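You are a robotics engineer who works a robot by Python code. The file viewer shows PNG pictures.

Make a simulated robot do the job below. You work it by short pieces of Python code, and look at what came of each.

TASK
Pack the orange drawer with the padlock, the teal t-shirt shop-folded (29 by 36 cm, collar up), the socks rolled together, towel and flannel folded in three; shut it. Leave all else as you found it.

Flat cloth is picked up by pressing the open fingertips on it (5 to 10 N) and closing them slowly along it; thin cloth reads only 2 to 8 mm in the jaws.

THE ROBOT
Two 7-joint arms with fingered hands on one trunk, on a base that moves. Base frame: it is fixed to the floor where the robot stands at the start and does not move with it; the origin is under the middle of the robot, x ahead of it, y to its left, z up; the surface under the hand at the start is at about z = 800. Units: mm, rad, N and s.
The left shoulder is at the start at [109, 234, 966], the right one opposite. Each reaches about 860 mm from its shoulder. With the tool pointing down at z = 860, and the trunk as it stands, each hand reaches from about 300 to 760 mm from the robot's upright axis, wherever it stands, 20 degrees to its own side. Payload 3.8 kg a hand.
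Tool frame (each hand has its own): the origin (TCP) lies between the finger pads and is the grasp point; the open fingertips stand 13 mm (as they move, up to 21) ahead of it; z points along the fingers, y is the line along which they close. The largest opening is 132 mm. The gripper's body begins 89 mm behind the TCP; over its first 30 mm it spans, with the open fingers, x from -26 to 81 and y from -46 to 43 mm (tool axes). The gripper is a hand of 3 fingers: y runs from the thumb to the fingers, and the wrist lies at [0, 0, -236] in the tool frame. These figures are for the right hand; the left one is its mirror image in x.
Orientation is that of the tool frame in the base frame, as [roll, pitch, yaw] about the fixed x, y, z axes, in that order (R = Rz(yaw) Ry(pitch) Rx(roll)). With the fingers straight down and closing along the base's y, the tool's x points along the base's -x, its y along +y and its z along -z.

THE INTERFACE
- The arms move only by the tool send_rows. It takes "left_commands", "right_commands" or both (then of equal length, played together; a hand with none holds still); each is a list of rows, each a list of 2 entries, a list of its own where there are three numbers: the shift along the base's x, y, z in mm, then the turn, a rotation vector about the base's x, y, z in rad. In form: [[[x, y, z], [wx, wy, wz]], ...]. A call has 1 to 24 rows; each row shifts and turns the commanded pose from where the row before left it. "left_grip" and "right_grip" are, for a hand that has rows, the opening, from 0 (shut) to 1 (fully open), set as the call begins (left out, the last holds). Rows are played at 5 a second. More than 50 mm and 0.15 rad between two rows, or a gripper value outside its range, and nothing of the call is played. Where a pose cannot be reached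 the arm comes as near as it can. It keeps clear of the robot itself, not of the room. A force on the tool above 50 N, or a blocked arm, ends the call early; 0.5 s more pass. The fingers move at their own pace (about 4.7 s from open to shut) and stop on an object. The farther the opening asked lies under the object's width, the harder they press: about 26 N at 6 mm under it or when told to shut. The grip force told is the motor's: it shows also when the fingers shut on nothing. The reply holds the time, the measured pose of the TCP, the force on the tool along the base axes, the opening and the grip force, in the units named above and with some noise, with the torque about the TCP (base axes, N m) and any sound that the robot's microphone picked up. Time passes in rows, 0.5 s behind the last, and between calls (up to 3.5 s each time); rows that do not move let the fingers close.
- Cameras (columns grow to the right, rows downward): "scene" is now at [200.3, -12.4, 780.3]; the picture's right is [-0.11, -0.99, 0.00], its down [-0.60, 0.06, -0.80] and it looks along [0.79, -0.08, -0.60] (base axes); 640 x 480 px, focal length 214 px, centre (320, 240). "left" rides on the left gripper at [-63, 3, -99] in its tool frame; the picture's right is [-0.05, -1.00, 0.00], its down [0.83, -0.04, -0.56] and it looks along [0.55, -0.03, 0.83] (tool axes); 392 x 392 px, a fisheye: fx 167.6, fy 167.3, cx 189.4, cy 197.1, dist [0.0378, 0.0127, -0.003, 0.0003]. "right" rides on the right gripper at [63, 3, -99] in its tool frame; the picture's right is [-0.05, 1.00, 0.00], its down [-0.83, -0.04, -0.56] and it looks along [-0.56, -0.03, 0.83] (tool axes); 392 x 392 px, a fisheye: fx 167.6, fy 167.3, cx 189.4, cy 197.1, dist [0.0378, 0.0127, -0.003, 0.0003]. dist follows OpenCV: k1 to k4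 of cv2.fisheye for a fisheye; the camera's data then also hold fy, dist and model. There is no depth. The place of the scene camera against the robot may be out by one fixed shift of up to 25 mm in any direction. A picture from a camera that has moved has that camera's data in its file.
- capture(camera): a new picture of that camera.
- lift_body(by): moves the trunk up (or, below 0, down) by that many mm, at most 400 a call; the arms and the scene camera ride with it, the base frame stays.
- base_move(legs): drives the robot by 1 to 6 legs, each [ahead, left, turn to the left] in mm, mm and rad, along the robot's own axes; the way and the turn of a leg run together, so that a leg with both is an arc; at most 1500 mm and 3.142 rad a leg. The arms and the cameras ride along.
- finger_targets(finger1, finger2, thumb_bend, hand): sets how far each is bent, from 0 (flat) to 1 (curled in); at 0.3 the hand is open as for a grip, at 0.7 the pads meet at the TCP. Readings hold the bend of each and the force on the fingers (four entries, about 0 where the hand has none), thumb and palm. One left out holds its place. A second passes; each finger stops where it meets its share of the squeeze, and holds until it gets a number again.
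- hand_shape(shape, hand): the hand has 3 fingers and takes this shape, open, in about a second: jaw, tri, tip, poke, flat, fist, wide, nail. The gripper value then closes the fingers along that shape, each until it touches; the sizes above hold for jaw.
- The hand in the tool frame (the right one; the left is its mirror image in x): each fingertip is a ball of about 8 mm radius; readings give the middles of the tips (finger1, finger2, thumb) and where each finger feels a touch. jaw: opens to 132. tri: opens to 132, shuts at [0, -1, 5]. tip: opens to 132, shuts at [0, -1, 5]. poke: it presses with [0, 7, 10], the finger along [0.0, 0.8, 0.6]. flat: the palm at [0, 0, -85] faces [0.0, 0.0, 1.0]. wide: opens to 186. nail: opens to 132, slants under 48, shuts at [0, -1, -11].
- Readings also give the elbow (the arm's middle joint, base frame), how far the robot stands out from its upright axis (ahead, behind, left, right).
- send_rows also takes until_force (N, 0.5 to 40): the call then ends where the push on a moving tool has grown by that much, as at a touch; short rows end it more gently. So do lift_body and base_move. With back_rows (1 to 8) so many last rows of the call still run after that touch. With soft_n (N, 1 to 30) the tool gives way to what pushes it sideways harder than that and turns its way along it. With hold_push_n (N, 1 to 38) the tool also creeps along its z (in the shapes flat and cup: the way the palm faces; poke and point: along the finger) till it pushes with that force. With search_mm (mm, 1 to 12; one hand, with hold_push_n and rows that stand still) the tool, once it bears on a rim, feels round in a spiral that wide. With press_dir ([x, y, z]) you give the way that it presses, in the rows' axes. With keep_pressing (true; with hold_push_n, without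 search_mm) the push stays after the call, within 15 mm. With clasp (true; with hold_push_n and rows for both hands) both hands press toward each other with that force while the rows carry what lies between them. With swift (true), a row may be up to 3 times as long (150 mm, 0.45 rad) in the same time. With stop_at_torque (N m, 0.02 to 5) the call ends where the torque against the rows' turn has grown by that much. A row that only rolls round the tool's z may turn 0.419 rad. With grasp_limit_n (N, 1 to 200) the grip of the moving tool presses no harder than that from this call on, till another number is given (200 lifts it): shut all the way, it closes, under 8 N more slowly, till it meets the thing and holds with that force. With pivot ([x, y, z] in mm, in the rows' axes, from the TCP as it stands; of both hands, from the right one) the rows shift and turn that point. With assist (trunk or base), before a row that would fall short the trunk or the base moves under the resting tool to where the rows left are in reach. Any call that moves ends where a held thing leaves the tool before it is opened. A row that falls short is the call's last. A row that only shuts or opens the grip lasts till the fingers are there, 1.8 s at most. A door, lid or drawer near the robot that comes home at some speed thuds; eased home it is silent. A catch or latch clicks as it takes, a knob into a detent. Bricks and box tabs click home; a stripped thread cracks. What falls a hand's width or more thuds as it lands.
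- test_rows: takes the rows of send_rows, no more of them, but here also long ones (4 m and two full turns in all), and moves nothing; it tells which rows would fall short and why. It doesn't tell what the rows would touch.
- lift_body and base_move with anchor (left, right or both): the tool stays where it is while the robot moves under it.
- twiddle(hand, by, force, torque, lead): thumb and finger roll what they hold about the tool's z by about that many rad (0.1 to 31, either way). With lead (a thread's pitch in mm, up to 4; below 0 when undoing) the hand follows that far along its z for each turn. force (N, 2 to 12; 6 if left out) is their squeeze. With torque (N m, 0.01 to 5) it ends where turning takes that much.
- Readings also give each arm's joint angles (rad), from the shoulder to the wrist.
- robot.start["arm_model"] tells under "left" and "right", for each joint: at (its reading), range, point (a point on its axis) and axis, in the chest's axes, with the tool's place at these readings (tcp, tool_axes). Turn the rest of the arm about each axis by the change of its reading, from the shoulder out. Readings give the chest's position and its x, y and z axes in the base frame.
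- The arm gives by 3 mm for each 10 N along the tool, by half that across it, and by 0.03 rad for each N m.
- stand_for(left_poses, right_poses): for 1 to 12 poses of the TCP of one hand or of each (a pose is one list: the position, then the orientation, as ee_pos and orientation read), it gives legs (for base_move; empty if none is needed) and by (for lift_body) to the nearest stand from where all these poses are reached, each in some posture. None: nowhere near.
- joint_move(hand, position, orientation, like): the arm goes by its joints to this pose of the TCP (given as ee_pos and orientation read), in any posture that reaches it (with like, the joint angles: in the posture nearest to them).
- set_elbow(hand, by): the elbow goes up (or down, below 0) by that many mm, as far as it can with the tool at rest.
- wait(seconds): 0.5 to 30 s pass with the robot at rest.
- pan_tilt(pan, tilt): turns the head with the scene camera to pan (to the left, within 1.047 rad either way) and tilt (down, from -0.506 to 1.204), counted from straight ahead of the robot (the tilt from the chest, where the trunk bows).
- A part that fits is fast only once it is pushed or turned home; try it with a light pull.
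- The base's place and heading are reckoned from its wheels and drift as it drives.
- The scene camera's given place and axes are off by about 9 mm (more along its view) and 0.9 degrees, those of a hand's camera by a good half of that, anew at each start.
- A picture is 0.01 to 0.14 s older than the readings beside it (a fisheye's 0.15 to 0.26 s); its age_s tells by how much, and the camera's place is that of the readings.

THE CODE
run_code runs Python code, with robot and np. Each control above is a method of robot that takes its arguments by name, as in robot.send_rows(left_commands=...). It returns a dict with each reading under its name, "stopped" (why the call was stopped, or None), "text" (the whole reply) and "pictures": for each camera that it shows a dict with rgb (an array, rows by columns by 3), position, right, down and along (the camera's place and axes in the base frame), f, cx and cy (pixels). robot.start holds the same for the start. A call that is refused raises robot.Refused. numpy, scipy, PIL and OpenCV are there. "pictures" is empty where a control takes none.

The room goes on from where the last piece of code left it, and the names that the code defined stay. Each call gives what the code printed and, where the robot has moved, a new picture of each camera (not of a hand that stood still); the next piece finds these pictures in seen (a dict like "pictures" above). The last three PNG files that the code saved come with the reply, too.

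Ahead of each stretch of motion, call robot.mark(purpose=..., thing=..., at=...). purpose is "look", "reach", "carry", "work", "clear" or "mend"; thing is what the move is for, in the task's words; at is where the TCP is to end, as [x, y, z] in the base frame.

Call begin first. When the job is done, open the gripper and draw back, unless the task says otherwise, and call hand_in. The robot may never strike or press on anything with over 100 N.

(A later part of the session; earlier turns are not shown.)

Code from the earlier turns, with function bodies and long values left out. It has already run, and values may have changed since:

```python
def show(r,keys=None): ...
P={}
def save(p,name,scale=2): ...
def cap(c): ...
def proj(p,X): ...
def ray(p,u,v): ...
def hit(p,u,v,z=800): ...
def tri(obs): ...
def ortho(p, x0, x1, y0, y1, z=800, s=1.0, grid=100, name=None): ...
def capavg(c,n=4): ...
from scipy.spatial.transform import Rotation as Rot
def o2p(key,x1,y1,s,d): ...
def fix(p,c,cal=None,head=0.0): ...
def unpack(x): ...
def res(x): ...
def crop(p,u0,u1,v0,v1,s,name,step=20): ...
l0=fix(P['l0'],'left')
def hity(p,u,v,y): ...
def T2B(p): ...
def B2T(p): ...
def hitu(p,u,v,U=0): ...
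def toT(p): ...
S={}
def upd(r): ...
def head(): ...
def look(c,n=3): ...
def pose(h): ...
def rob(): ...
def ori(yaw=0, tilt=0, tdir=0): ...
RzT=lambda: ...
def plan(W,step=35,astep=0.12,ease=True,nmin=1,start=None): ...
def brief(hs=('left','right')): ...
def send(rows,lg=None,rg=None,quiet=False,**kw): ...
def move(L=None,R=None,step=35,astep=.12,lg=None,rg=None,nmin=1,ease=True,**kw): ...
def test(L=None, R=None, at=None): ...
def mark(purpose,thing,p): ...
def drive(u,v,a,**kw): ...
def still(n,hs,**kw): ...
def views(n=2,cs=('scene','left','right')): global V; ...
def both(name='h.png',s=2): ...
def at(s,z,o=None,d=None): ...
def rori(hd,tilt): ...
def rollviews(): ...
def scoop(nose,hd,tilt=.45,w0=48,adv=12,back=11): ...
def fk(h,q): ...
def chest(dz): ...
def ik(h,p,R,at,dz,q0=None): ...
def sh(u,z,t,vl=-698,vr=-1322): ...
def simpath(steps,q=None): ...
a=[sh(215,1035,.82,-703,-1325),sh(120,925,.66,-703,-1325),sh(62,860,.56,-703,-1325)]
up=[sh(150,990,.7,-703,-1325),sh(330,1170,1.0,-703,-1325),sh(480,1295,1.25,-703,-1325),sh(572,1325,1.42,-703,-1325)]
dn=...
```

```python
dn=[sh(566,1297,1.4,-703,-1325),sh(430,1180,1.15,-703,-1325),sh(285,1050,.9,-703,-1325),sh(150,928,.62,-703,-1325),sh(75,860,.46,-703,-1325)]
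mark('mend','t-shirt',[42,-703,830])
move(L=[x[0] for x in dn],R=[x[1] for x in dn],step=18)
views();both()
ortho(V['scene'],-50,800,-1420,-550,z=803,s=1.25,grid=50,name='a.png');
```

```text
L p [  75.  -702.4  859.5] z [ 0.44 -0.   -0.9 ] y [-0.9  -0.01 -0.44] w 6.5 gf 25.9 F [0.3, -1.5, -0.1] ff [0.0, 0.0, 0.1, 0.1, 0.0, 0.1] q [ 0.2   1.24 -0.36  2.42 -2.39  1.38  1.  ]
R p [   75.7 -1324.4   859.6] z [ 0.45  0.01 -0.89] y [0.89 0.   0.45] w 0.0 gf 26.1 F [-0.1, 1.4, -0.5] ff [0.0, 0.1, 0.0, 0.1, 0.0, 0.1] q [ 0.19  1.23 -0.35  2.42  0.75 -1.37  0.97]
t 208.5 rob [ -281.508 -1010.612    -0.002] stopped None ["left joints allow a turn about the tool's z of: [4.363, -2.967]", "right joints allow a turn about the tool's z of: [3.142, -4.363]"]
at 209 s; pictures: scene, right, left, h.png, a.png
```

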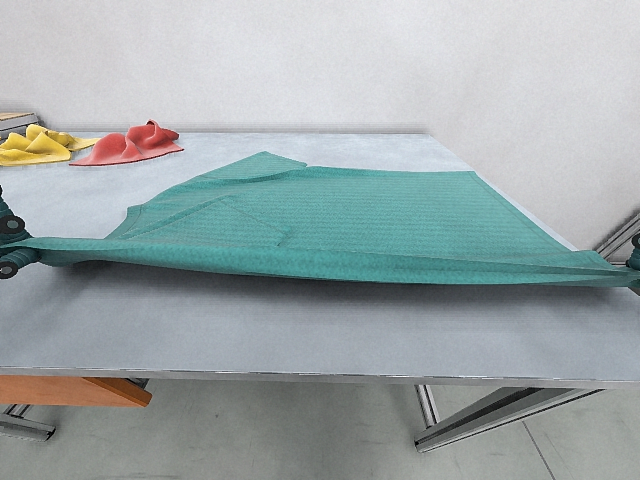

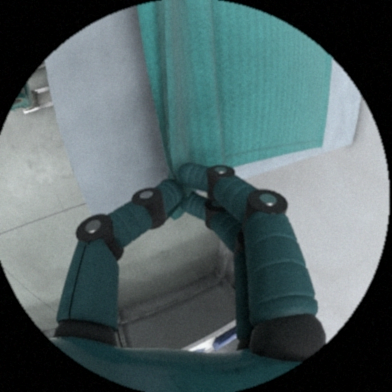

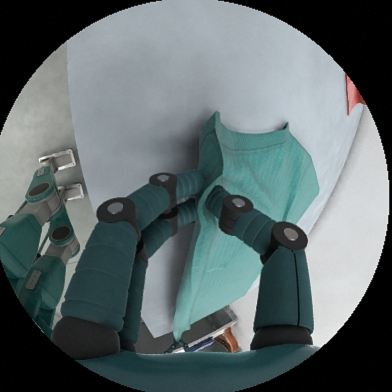

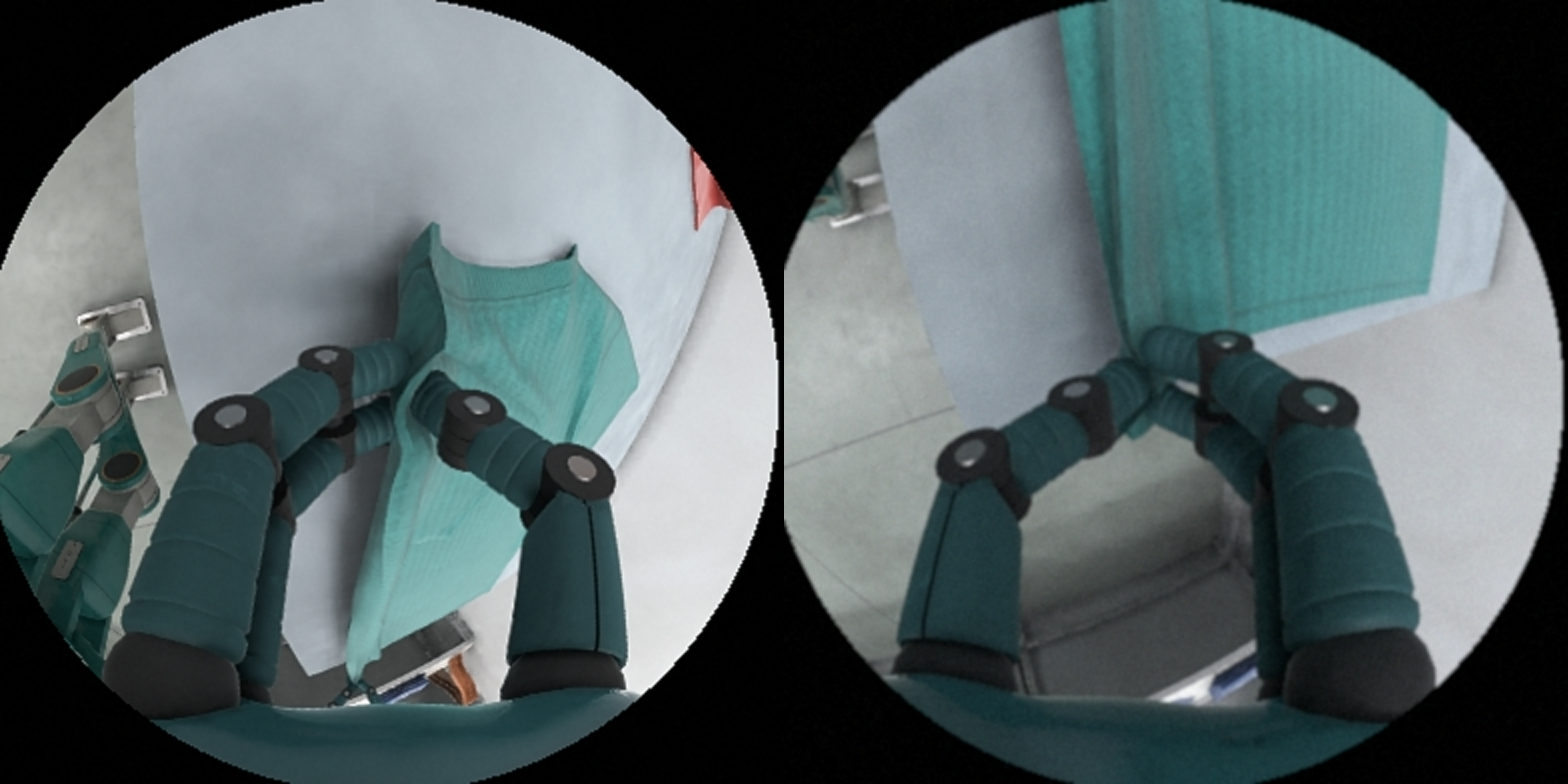

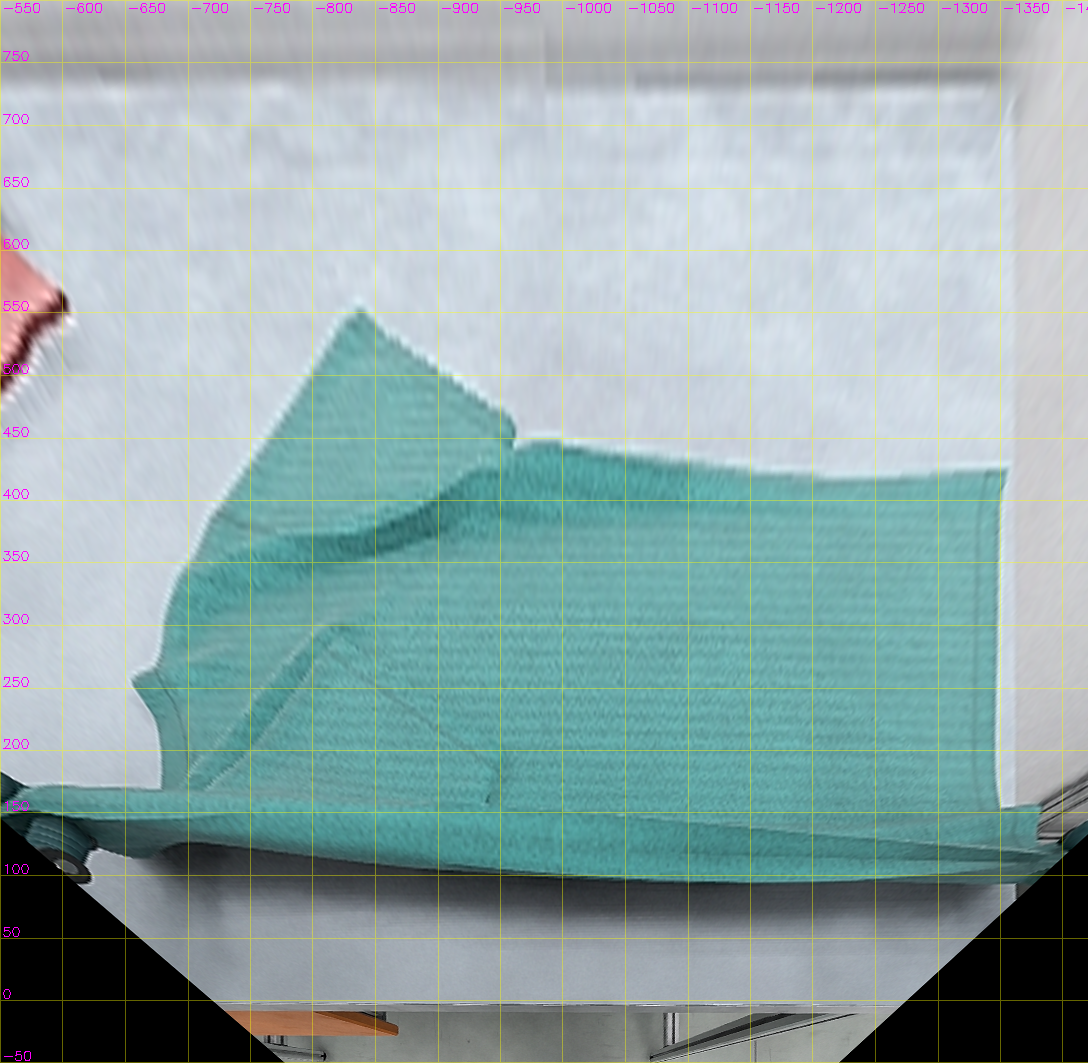

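```python
a=sh(38,824,.38,-703,-1325)
move(L=[a[0]],R=[a[1]],step=10)
mark('clear','t-shirt',[150,-760,1010])
a=sh(34,829,.38,-702,-1326)
move(L=[a[0]],R=[a[1]],lg=.2,rg=.2,nmin=6,ease=False,quiet=True)
a=[sh(30,870,.3,-703,-1325),sh(200,1020,.05,-760,-1280)]
move(L=[x[0] for x in a],R=[x[1] for x in a],lg=.33,rg=.33,step=30)
views();P['s6'],P['l6'],P['r6']=V['scene'],V['left'],V['right']
ortho(V['scene'],-50,650,-1420,-550,z=799,s=1.4,grid=50,name='a.png')
ortho(V['left'],-50,650,-1420,-550,z=805,s=1.4,grid=50,name='b.png')
ortho(V['right'],-50,650,-1420,-550,z=805,s=1.4,grid=50,name='c.png');
```

```text
L p [  37.9 -703.1  823.7] z [ 0.38 -0.   -0.93] y [-0.93  0.   -0.38] w 6.5 gf 26.1 F [0.4, -1.6, 0.0] ff [0.0, 0.1, 0.1, 0.0, 0.0, 0.1] q [ 0.11  1.23 -0.41  2.44 -2.44  1.35  1.  ]
R p [   37.8 -1325.7   824.3] z [ 0.37  0.   -0.93] y [ 0.93 -0.01  0.37] w 0.0 gf 26.0 F [0.0, 0.8, 0.0] ff [0.0, 0.0, 0.0, 0.0, 0.1, 0.0] q [ 0.11  1.22 -0.39  2.43  0.71 -1.36  0.98]
t 210.2 rob [ -281.508 -1010.612    -0.002] stopped None ["left joints allow a turn about the tool's z of: [4.538, -2.967]", "right joints allow a turn about the tool's z of: [3.316, -4.538]"]
L p [ 200.4 -760.8 1019.3] z [ 0.05  0.01 -1.  ] y [-1.   -0.   -0.05] w 43.9 gf 0.1 F [0.0, -0.2, 0.3] ff [0.0, 0.0, 0.0, 0.0, 0.0, 0.1] q [ 1.33  1.11 -0.87  1.72 -1.61  1.77  0.88]
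R p [  200.1 -1279.8  1019.5] z [ 0.05 -0.   -1.  ] y [ 1.   -0.    0.05] w 43.7 gf 0.1 F [-0.6, -0.6, 0.2] ff [0.0, 0.1, 0.0, 0.0, 0.0, 0.0] q [ 1.32  1.13 -0.86  1.71  1.54 -1.77  0.84]
t 215.6 rob [ -281.607 -1010.626    -0.002] stopped None ["left joints allow a turn about the tool's z of: [3.84, -2.094]", "right joints allow a turn about the tool's z of: [2.094, -3.84]"]
at 216 s; pictures: scene, right, left, a.png, b.png, c.png
```

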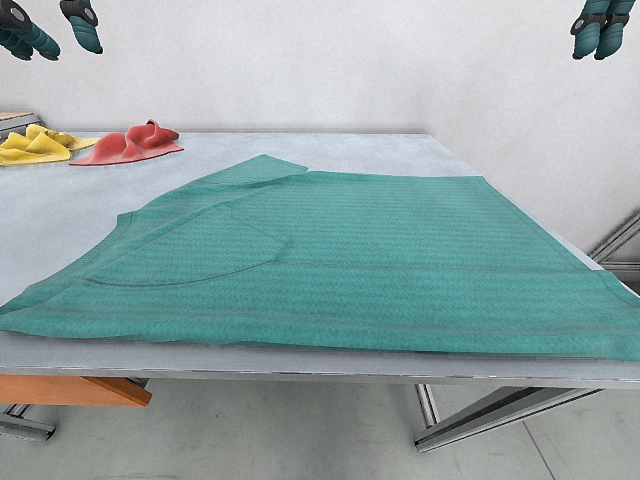

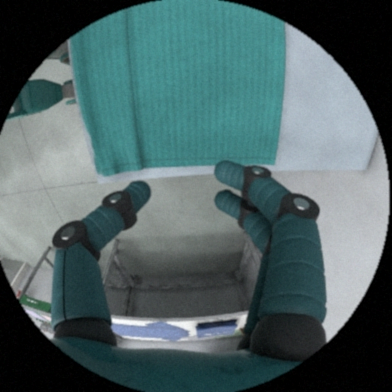

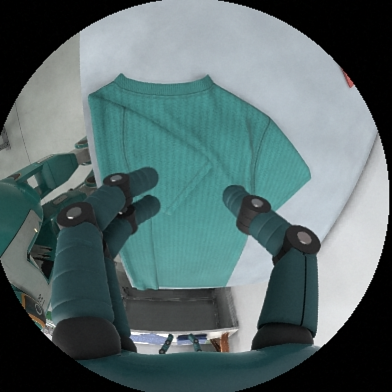

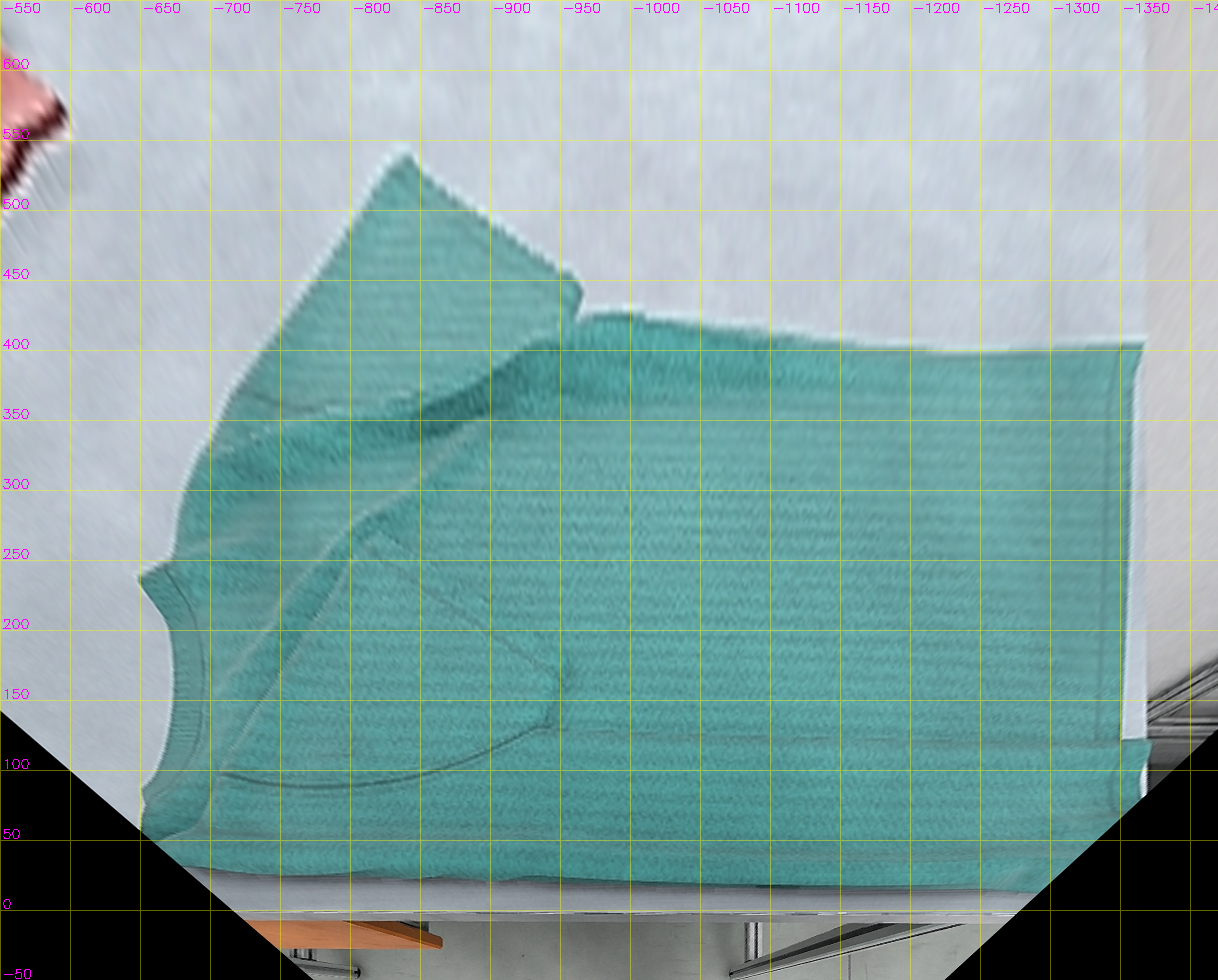

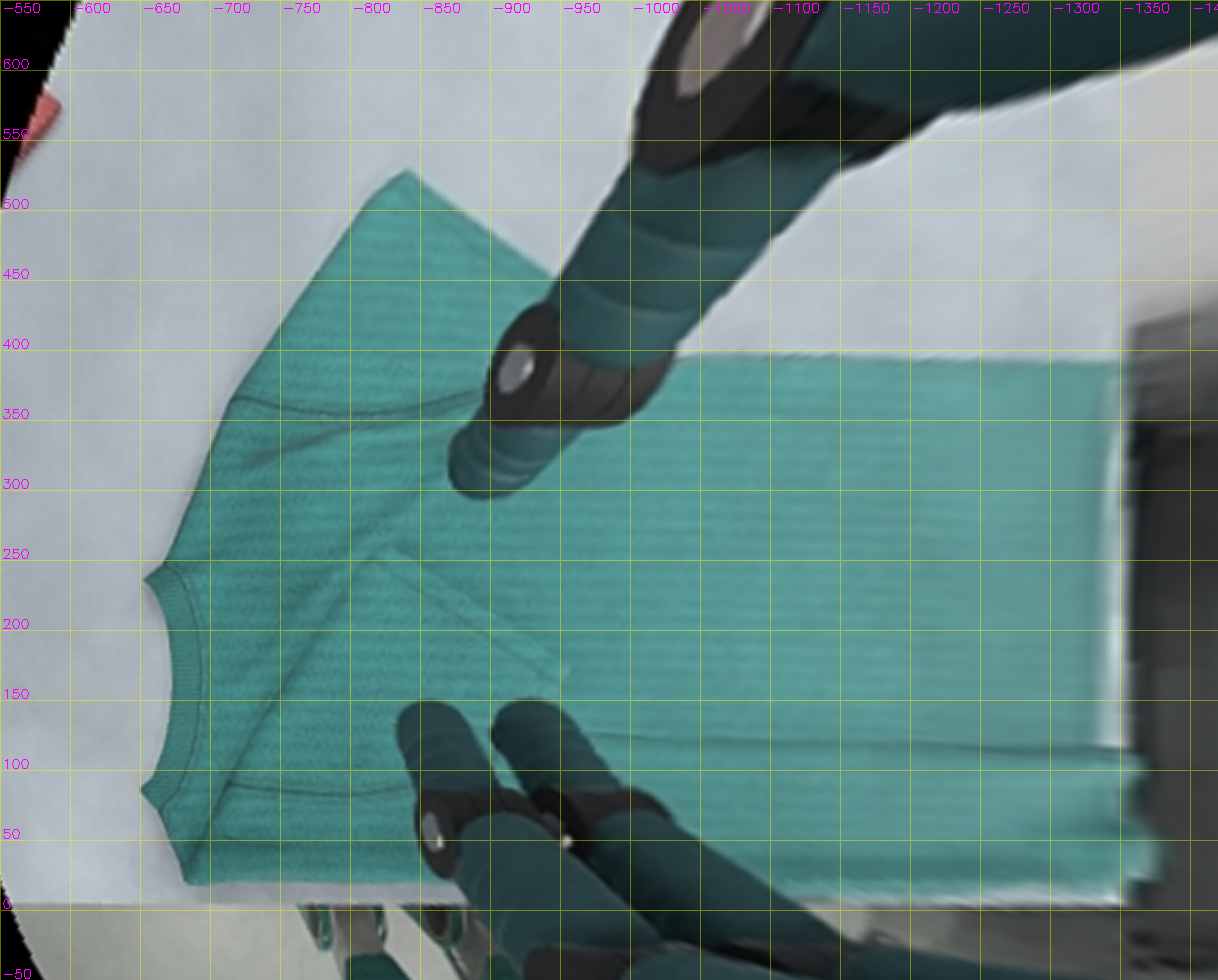

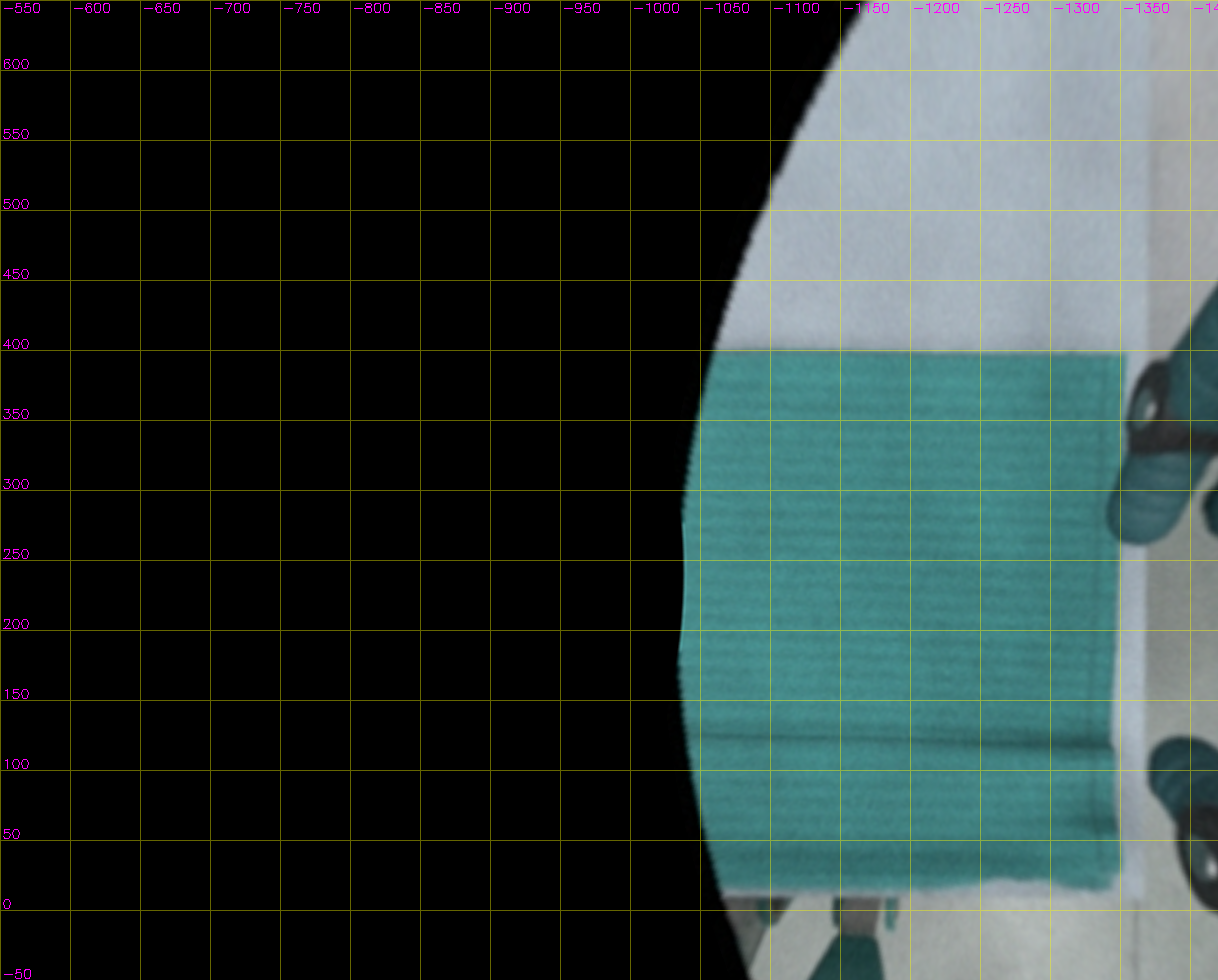

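```python
print(B2T([72.0,-538.1,1016.1])-[-179.7,-1016.8,0],B2T([4.2,-527.9,1182.9])-[-179.5,-1016.8,0])
def chest(dz):
    x=np.interp(-dz,[0,167,218],[-17,52,59]);p=np.interp(-dz,[0,167,218],[.125,.551,.606]);return np.array([x,0,1183+dz]),Rot.from_euler('y',p)
def f2(th,t,uf=304,Ll=165,Lr=62):
    return ([uf+Ll*np.cos(th),-848,815+Ll*.8*np.sin(th)],ori(np.pi/2,t,0)),([uf+Lr*np.cos(th),-1325,815+Lr*.85*np.sin(th)],ori(-np.pi/2,t,0))
for a0,dz in(([-185,-1085,-.2],-50),([-185,-1085,-.2],-80),([-195,-1085,-.1],-110)):
    print(a0)
    simpath([((([492,-848,812],ori(np.pi/2)),([385,-1325,812],ori(-np.pi/2))),a0,dz),(f2(1.57,.3),a0,dz),(f2(3.05,.4),a0,dz)])
```

```text
[  52.822    3.545 1016.1  ] [ -15.939    4.047 1182.9  ]
[-185, -1085, -0.2]
[ 492 -848  812] -50 l [ 1.37  0.88 -0.98  0.83 -1.78  1.5   0.41] e0/0.00 el[ 208. -758. 1076.] | r [ 1.5   0.54 -1.08  0.95  1.3  -1.53  0.49] e0/0.00 el[  109. -1439.  1068.]
[ 304. -848.  947.] -50 l [ 1.19  1.61 -0.83  2.22 -1.71  1.41  1.16] e0/0.00 el[  82. -591. 1178.] | r [ 1.31  0.9  -0.96  1.84  1.11 -1.52  0.94] e0/0.00 el[   38. -1548.  1063.]
[ 140. -848.  827.] -50 l [ 0.19  0.89 -0.    2.48 -2.25  1.9   0.95] e42/0.21 el[ -34. -615.  922.] | r [ 1.11  0.99 -0.99  2.13  0.88 -1.44  1.11] e0/0.00 el[  -10. -1577.  1031.]
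[-185, -1085, -0.2]
[ 492 -848  812] -80 l [ 1.43  0.98 -0.94  0.98 -1.77  1.57  0.48] e0/0.00 el[ 214. -737. 1055.] | r [ 1.58  0.62 -1.04  1.09  1.31 -1.61  0.56] e0/0.00 el[  117. -1458.  1046.]
[ 304. -848.  947.] -80 l [ 1.31  1.7  -0.79  2.25 -1.61  1.44  1.15] e0/0.00 el[  83. -590. 1166.] | r [ 1.41  0.95 -0.91  1.9   1.17 -1.58  0.97] e0/0.00 el[   50. -1555.  1045.]
[ 140. -848.  827.] -80 l [-1.12  2.07  1.09  2.48 -1.94  1.04  1.49] e39/0.21 el[  57. -594. 1196.] | r [ 1.21  1.04 -0.94  2.21  0.95 -1.51  1.15] e0/0.00 el[    4. -1585.  1014.]
[-195, -1085, -0.1]
[ 492 -848  812] -110 l [ 1.65  0.86 -0.96  0.84 -1.8   1.62  0.41] e0/0.00 el[ 207. -756. 1040.] | r [ 1.6   0.83 -0.96  1.29  1.34 -1.68  0.66] e0/0.00 el[  133. -1484.  1021.]
[ 304. -848.  947.] -110 l [ 1.51  1.53 -0.76  2.15 -1.6   1.61  1.11] e0/0.00 el[  87. -594. 1116.] | r [ 1.44  1.13 -0.81  2.01  1.25 -1.63  1.04] e0/0.00 el[   69. -1566.  1032.]
[ 140. -848.  827.] -110 l [ 0.63  1.09 -0.02  2.48 -1.88  1.98  1.13] e43/0.25 el[  24. -596.  916.] | r [ 1.24  1.22 -0.82  2.32  1.04 -1.54  1.22] e0/0.00 el[   26. -1595.  1010.]
at 216 s; pictures: none, as the robot has not moved
```

```python
pk=(([492,-848,812],ori(np.pi/2)),([385,-1325,812],ori(-np.pi/2)))
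for a0 in([-168,-1085,-.22],[-175,-1075,-.27]):
    simpath([(pk,a0,0),(f2(1.57,.3),a0,0),(f2(3.05,.3),a0,0)])
    test(L=[pk[0],f2(1.57,.2)[0],f2(3.05,.2)[0]],R=[pk[1],f2(1.57,.2)[1],f2(3.05,.35)[1]],at=a0)
crop(P['l6'],0,130,130,330,5,'a.png')
```

```text
[ 492 -848  812] 0 l [ 1.21  0.78 -1.02  0.71 -1.78  1.39  0.36] e0/0.00 el[ 208. -773. 1106.] | r [ 1.36  0.39 -1.13  0.75  1.29 -1.42  0.38] e0/0.00 el[  103. -1408.  1101.]
[ 304. -848.  947.] 0 l [ 0.95  1.52 -0.85  2.22 -1.86  1.36  1.2 ] e0/0.00 el[  88. -589. 1201.] | r [ 1.13  0.8  -1.02  1.75  1.03 -1.42  0.9 ] e0/0.00 el[   24. -1537.  1089.]
[ 140. -848.  827.] 0 l [-0.06  0.54 -0.03  2.48 -2.65  1.98  0.66] e21/0.08 el[-100. -682.  903.] | r [ 0.99  0.87 -1.07  1.95  0.9  -1.39  1.01] e0/0.00 el[  -14. -1558.  1063.]
left hand would fall short: row 3 (row 3: joint 4 at its end (1 is at the shoulder); short by 28.0 mm and 0.0 rad; another posture of the arm reaches the last pose; with assist the robot looks for a place from which the rows are in reach)
[ 492 -848  812] 0 l [ 1.18  0.83 -1.01  0.76 -1.77  1.39  0.39] e0/0.00 el[ 211. -763. 1106.] | r [ 1.43  0.24 -1.13  0.46  1.31 -1.39  0.22] e0/0.00 el[   94. -1359.  1110.]
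[ 304. -848.  947.] 0 l [ 0.94  1.57 -0.86  2.23 -1.85  1.34  1.24] e0/0.00 el[  96. -586. 1210.] | r [ 1.15  0.74 -1.01  1.66  1.03 -1.42  0.82] e0/0.00 el[    8. -1520.  1086.]
[ 140. -848.  827.] 0 l [-0.07  0.56 -0.03  2.48 -2.64  1.98  0.72] e23/0.09 el[ -88. -670.  907.] | r [ 1.01  0.81 -1.05  1.87  0.91 -1.39  0.93] e0/0.00 el[  -32. -1543.  1058.]
left hand would fall short: row 3 (row 3: joint 4, 6 at its end (1 is at the shoulder); short by 32.0 mm and 0.0 rad; another posture of the arm reaches the last pose; with assist the robot looks for a place from which the rows are in reach)
at 216 s; pictures: scene, a.png
```

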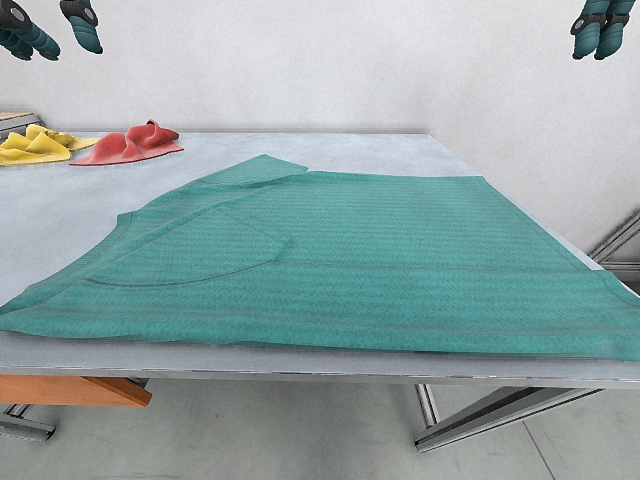

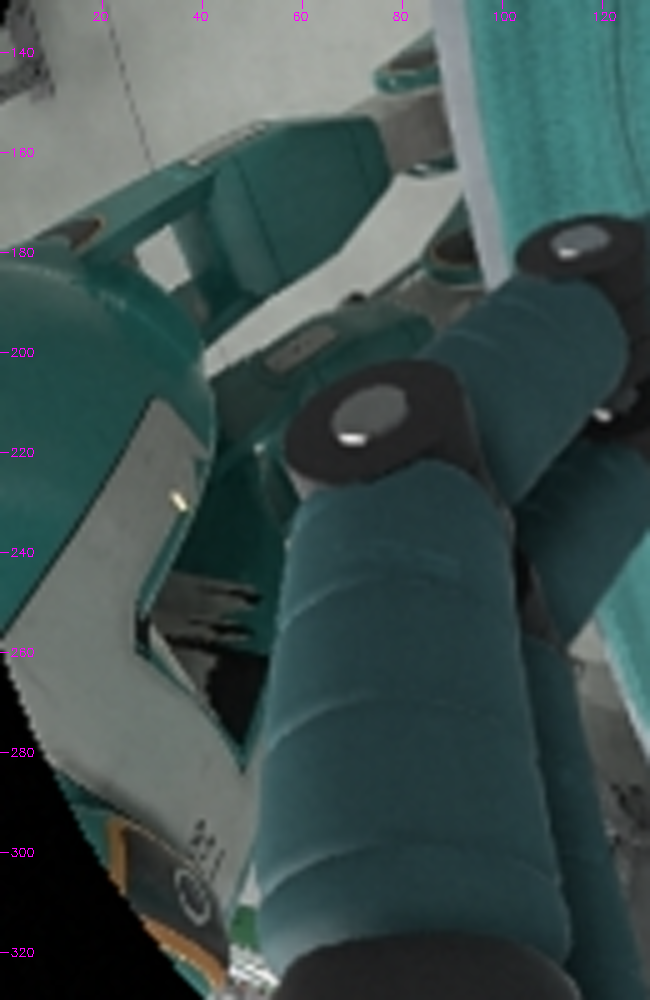

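```python
def torob(p,rb):
    q=dict(p);R=Rot.from_euler('z',-rb[2]);q['position']=R.apply(p['position']-[rb[0],rb[1],0])
    for k in('right','down','along'): q[k]=R.apply(p[k])
    return q
A=torob(toT(l0),[-271.6,-493.3,.145]);B=torob(P['l6'],rob())
print(tri([(A,233.5,271),(B,35.5,229.5)]),tri([(A,230,262),(B,31,209)]),tri([(A,257.5,323),(B,38.5,308)]))
```

```text
(array([132.865,  69.416, 899.638]), [0.21171299162587506, 0.21171299162563326]) (array([-31.59 ,  20.997, 762.601]), [4.187924785950845, 4.1879247859508375]) (array([ 279.302,   97.018, 1077.005]), [3.941672829807519, 3.9416728298076844])
at 216 s; pictures: none, as the robot has not moved
```

```python
mark('reach','t-shirt',[492,-848,815])
drive(-176,-1092,-.22)
Lw=[([430,-850,930],ori(np.pi/2,.03,0)),([490,-848,838],ori(np.pi/2))];Rw=[([330,-1340,930],ori(-np.pi/2,.03,0)),([385,-1325,838],ori(-np.pi/2))]
test(L=Lw+[[492,-848,810]],R=Rw+[[385,-1325,812]])
```

```text
L p [ 350.3 -957.1 1020.4] z [ 0.05 -0.01 -1.  ] y [-0.97  0.22 -0.05] w 43.9 gf 0.1 F [0.0, 0.0, 0.3] ff [0.1, 0.0, 0.0, 0.0, 0.0, 0.0] q [ 1.33  1.11 -0.87  1.72 -1.61  1.78  0.88]
R p [  236.4 -1463.7  1020.1] z [ 0.05 -0.01 -1.  ] y [ 0.97 -0.22  0.05] w 43.7 gf 0.1 F [-0.1, 0.1, -0.4] ff [0.0, 0.0, 0.1, 0.0, 0.0, 0.1] q [ 1.32  1.13 -0.86  1.71  1.54 -1.76  0.84]
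t 217.5 rob [ -173.963 -1095.85     -0.226] stopped None []
every row is in reach
at 217 s; pictures: scene, right, left
```

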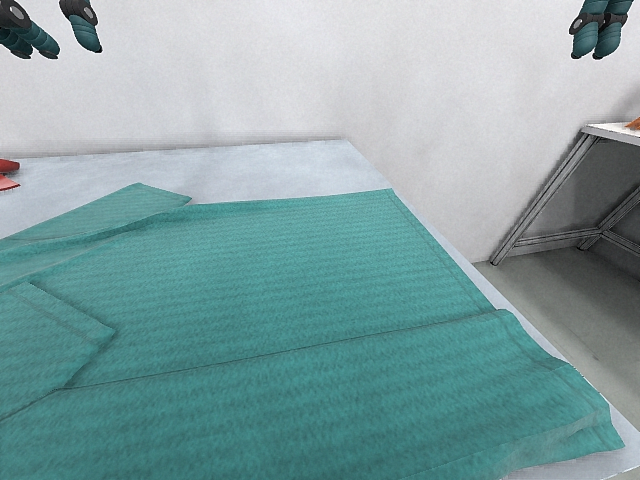

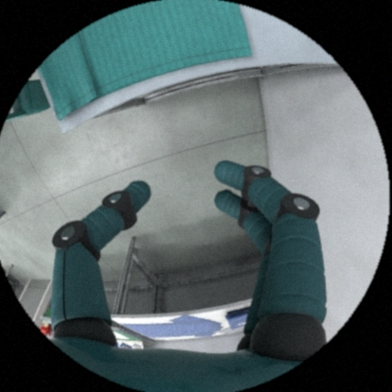

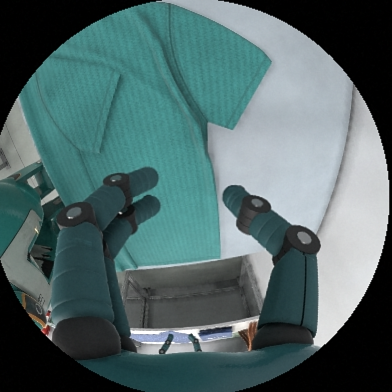

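```python
views();P['s7'],P['l7'],P['r7']=V['scene'],V['left'],V['right']
ortho(V['left'],-20,600,-1200,-650,z=805,s=1.6,grid=50,name='c.png')
move(L=Lw,R=Rw,lg=.3,rg=.25,step=30)
views(cs=('left','right'))
ortho(V['left'],330,600,-1000,-720,z=804,s=3,grid=25,name='a.png')
ortho(V['right'],250,520,-1420,-1180,z=804,s=3,grid=25,name='b.png');
```

```text
L p [ 490.8 -848.6  838.4] z [ 0. -0. -1.] y [-1.  0. -0.] w 39.5 gf 0.1 F [0.1, -0.3, 0.6] ff [0.1, 0.0, 0.0, 0.0, 0.1, 0.0] q [ 1.23  0.83 -0.99  0.75 -1.78  1.45  0.35]
R p [  385.  -1324.9   837.2] z [ 0.  0. -1.] y [1. 0. 0.] w 33.8 gf 0.0 F [-0.3, 0.1, 0.2] ff [0.1, 0.0, 0.0, 0.1, 0.1, 0.1] q [ 1.4   0.37 -1.08  0.74  1.27 -1.48  0.39]
t 220.4 rob [ -173.835 -1096.033    -0.226] stopped None ["left joints allow a turn about the tool's z of: [3.316, -2.618]", "right joints allow a turn about the tool's z of: [2.618, -3.316]"]
at 220 s; pictures: scene, right, left, c.png, a.png, b.png
```

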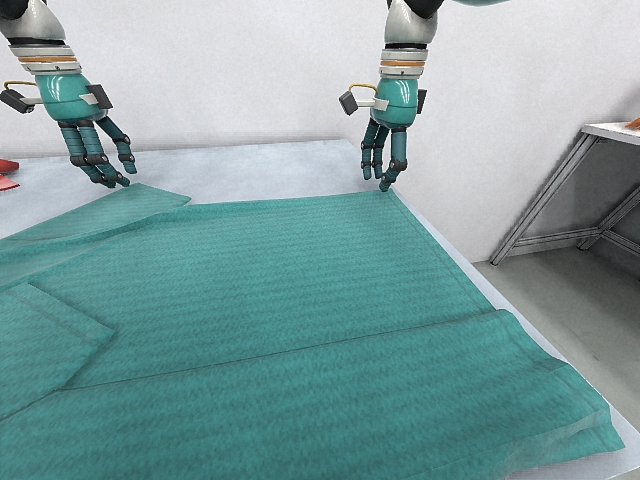

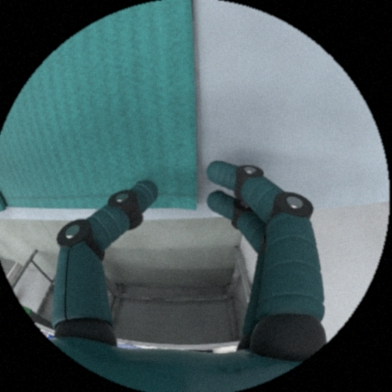

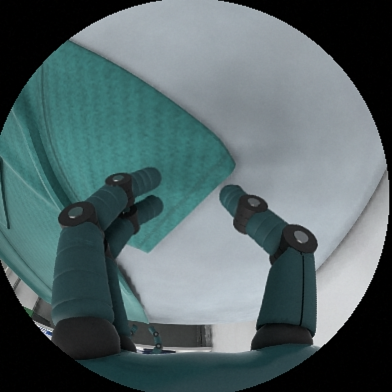

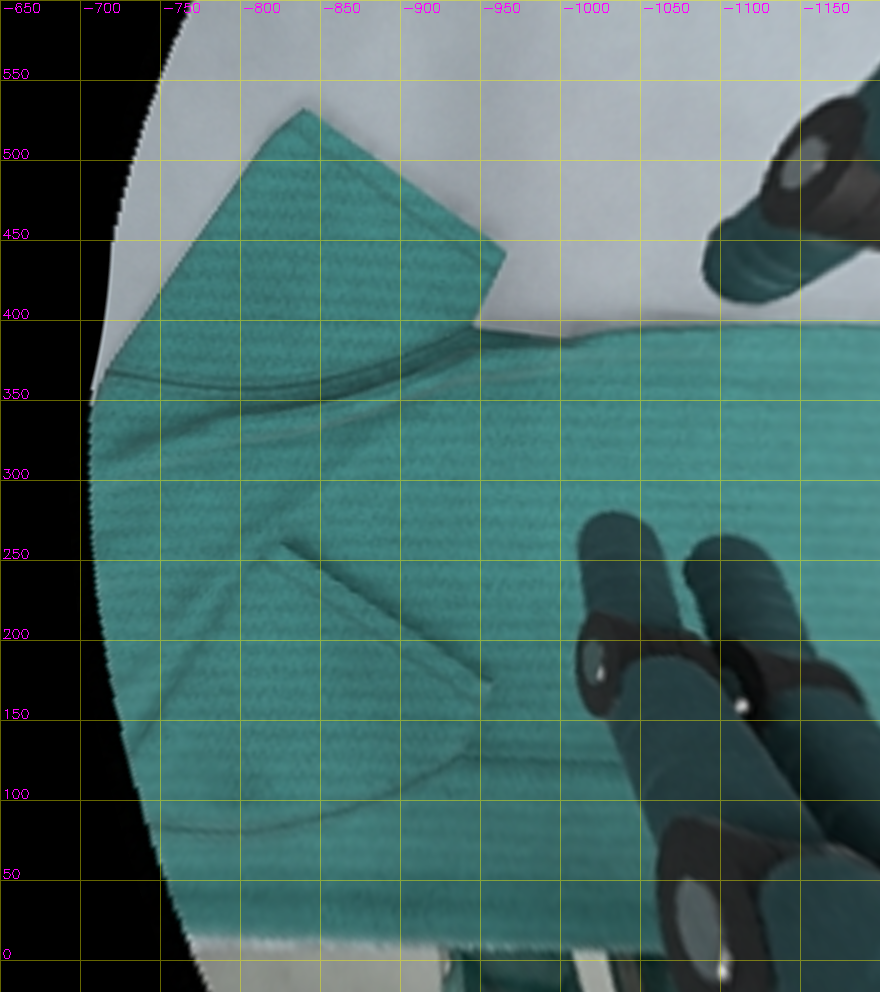

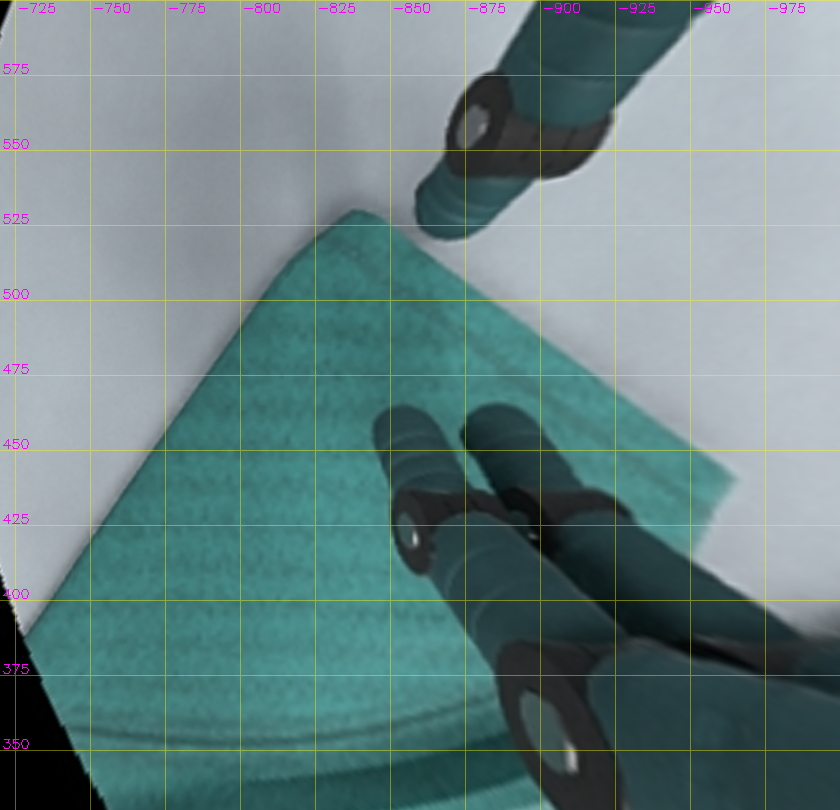

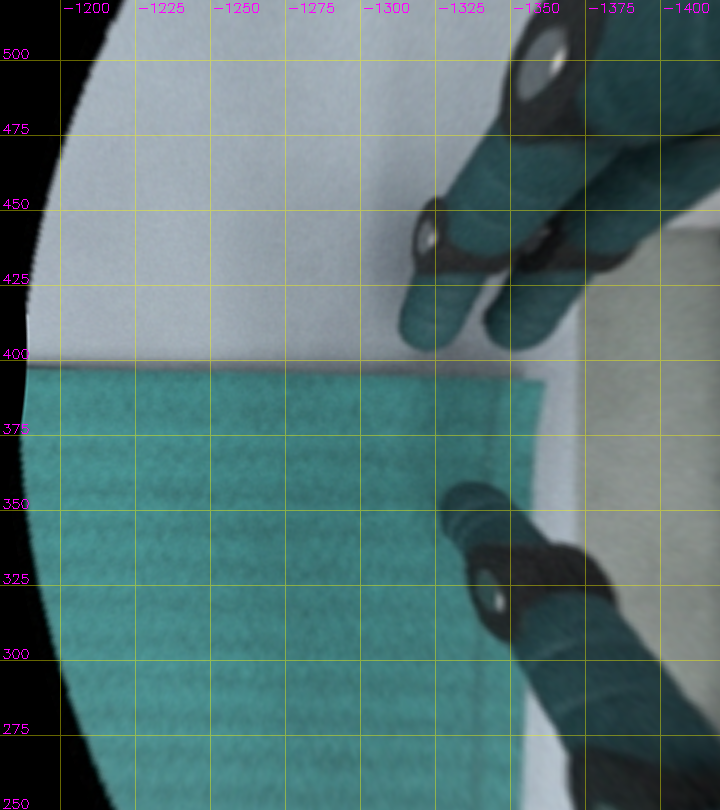

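```python
move(L=[[489,-843,819]],R=[[380,-1328,820]],step=9,quiet=True)
still(7,['left','right'],hold_push_n=7)
still(9,['left','right'],hold_push_n=7,lg=0,rg=0)
print(S['left_fingertips'],S['right_fingertips'])
views(cs=('left','right'));both()
```

```text
L p [ 488.5 -843.6  811.6] z [ 0.  0. -1.] y [-1.  0. -0.] w 39.3 gf 0.0 F [0.7, 0.1, 9.4] ff [0.1, 0.0, 0.0, 0.0, 0.0, 0.0] q [ 1.2   0.8  -1.    0.68 -1.79  1.4   0.31]
R p [  379.6 -1328.7   813.8] z [-0.01  0.   -1.  ] y [ 1.    0.   -0.01] w 33.0 gf 0.0 F [-1.0, -0.5, 8.8] ff [0.0, 0.0, 0.0, 0.0, 0.0, 0.0] q [ 1.37  0.35 -1.08  0.71  1.25 -1.44  0.37]
t 223.4 rob [ -173.835 -1096.033    -0.226] stopped None ["left joints allow a turn about the tool's z of: [3.316, -2.618]", "right joints allow a turn about the tool's z of: [2.618, -3.316]"]
L p [ 488.4 -843.7  811.8] z [ 0.01  0.   -1.  ] y [-1.    0.   -0.01] w 0.0 gf 25.9 F [-0.3, 0.0, 4.9] ff [0.1, 0.1, 0.1, 0.1, 0.0, 0.1] q [ 1.2   0.8  -1.    0.7  -1.79  1.4   0.32]
R p [  380.1 -1328.9   813.4] z [ 0.  0. -1.] y [1. 0. 0.] w 0.0 gf 26.2 F [-1.4, -0.4, 7.5] ff [0.4, 1.3, 0.0, 0.1, 0.1, 0.0] q [ 1.36  0.36 -1.08  0.73  1.25 -1.44  0.38]
t 227.9 rob [ -173.835 -1096.033    -0.226] stopped None ["left joints allow a turn about the tool's z of: [3.316, -2.618]", "right joints allow a turn about the tool's z of: [2.618, -3.316]"]
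[[-12.1, 4.2, 4.9], [11.9, 6.1, 4.8], [0.2, -6.7, 4.1]] [[12.5, 5.2, 5.7], [-12.8, 3.9, 5.0], [0.6, -8.8, 2.9]]
at 228 s; pictures: scene, right, left, h.png
```

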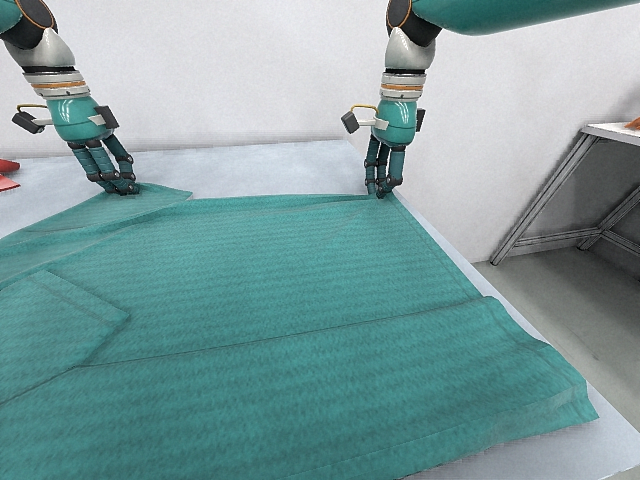

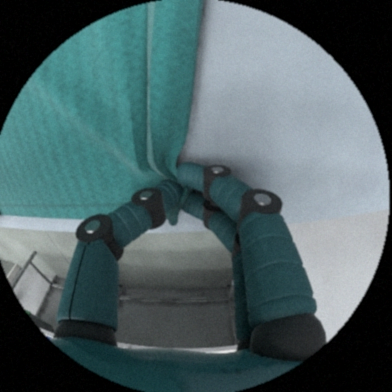

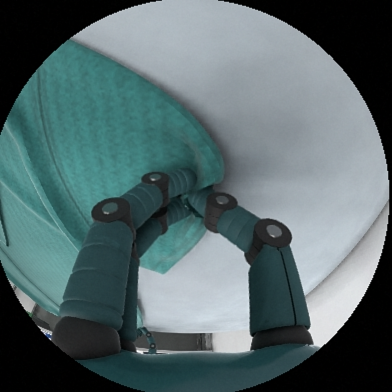

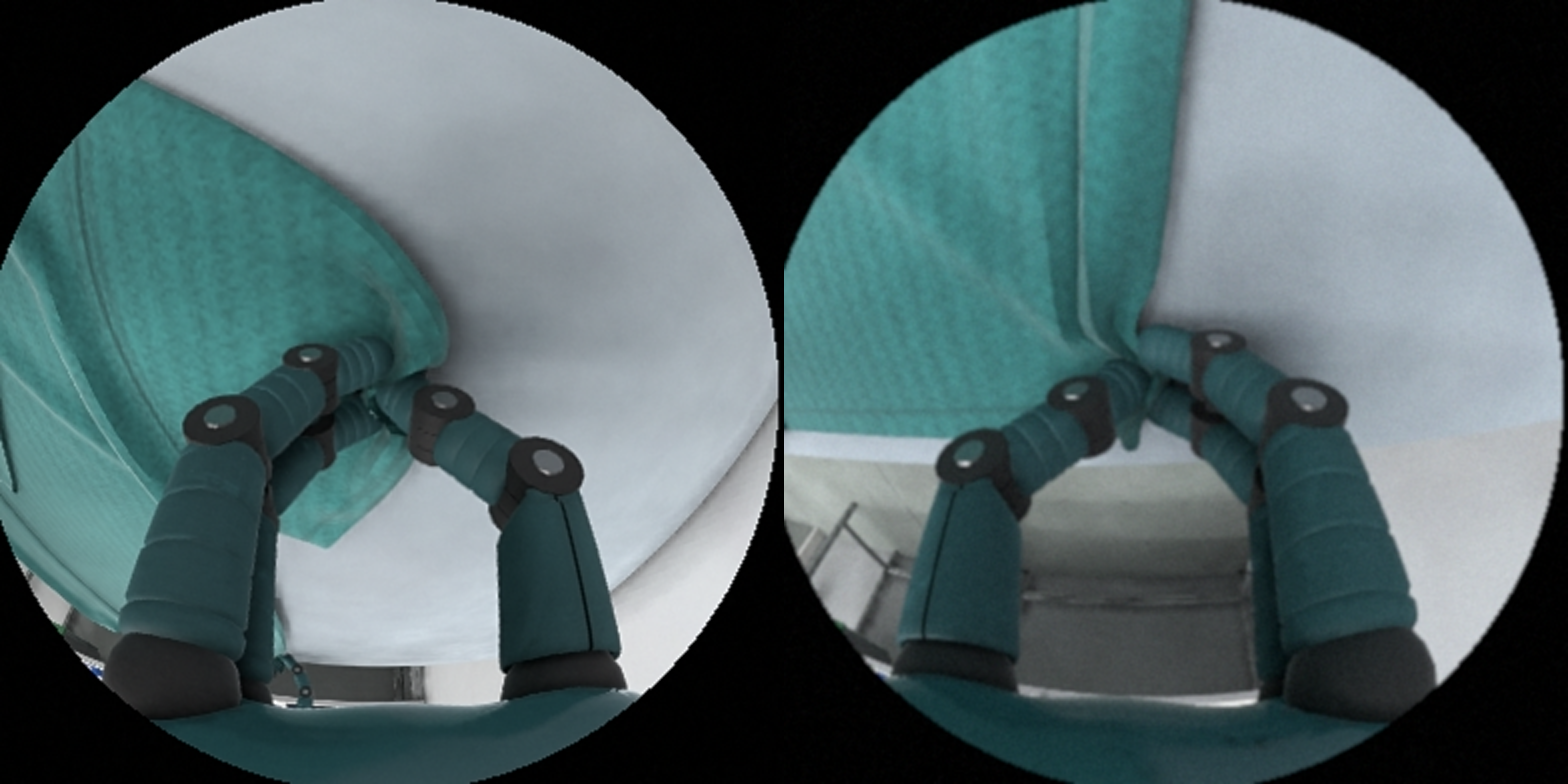

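```python
mark('work','t-shirt',[165,-843,830])
move(L=[([484,-843,852],ori(np.pi/2,.08,0))],R=[([376,-1329,840],ori(-np.pi/2,.1,0))],step=10)
views();both()
ortho(V['scene'],-50,650,-1420,-550,z=799,s=1.4,grid=50,name='a.png');
```

```text
L p [ 483.9 -843.1  847.9] z [ 0.07 -0.   -1.  ] y [-1.    0.   -0.07] w 0.0 gf 25.9 F [0.0, -0.2, 0.1] ff [0.0, 0.0, 0.0, 0.0, 0.0, 0.0] q [ 1.17  0.95 -0.98  0.99 -1.8   1.4   0.47]
R p [  376.2 -1328.8   835.2] z [ 0.09 -0.   -1.  ] y [ 1.   -0.    0.09] w 0.0 gf 26.2 F [-0.4, 0.2, -0.6] ff [0.0, 0.0, 0.0, 0.1, 0.0, 0.0] q [ 1.32  0.48 -1.07  1.02  1.2  -1.43  0.54]
t 230.1 rob [ -173.835 -1096.033    -0.226] stopped None ["left joints allow a turn about the tool's z of: [3.491, -2.618]", "right joints allow a turn about the tool's z of: [3.316, -3.491]"]
at 230 s; pictures: scene, right, left, h.png, a.png
```

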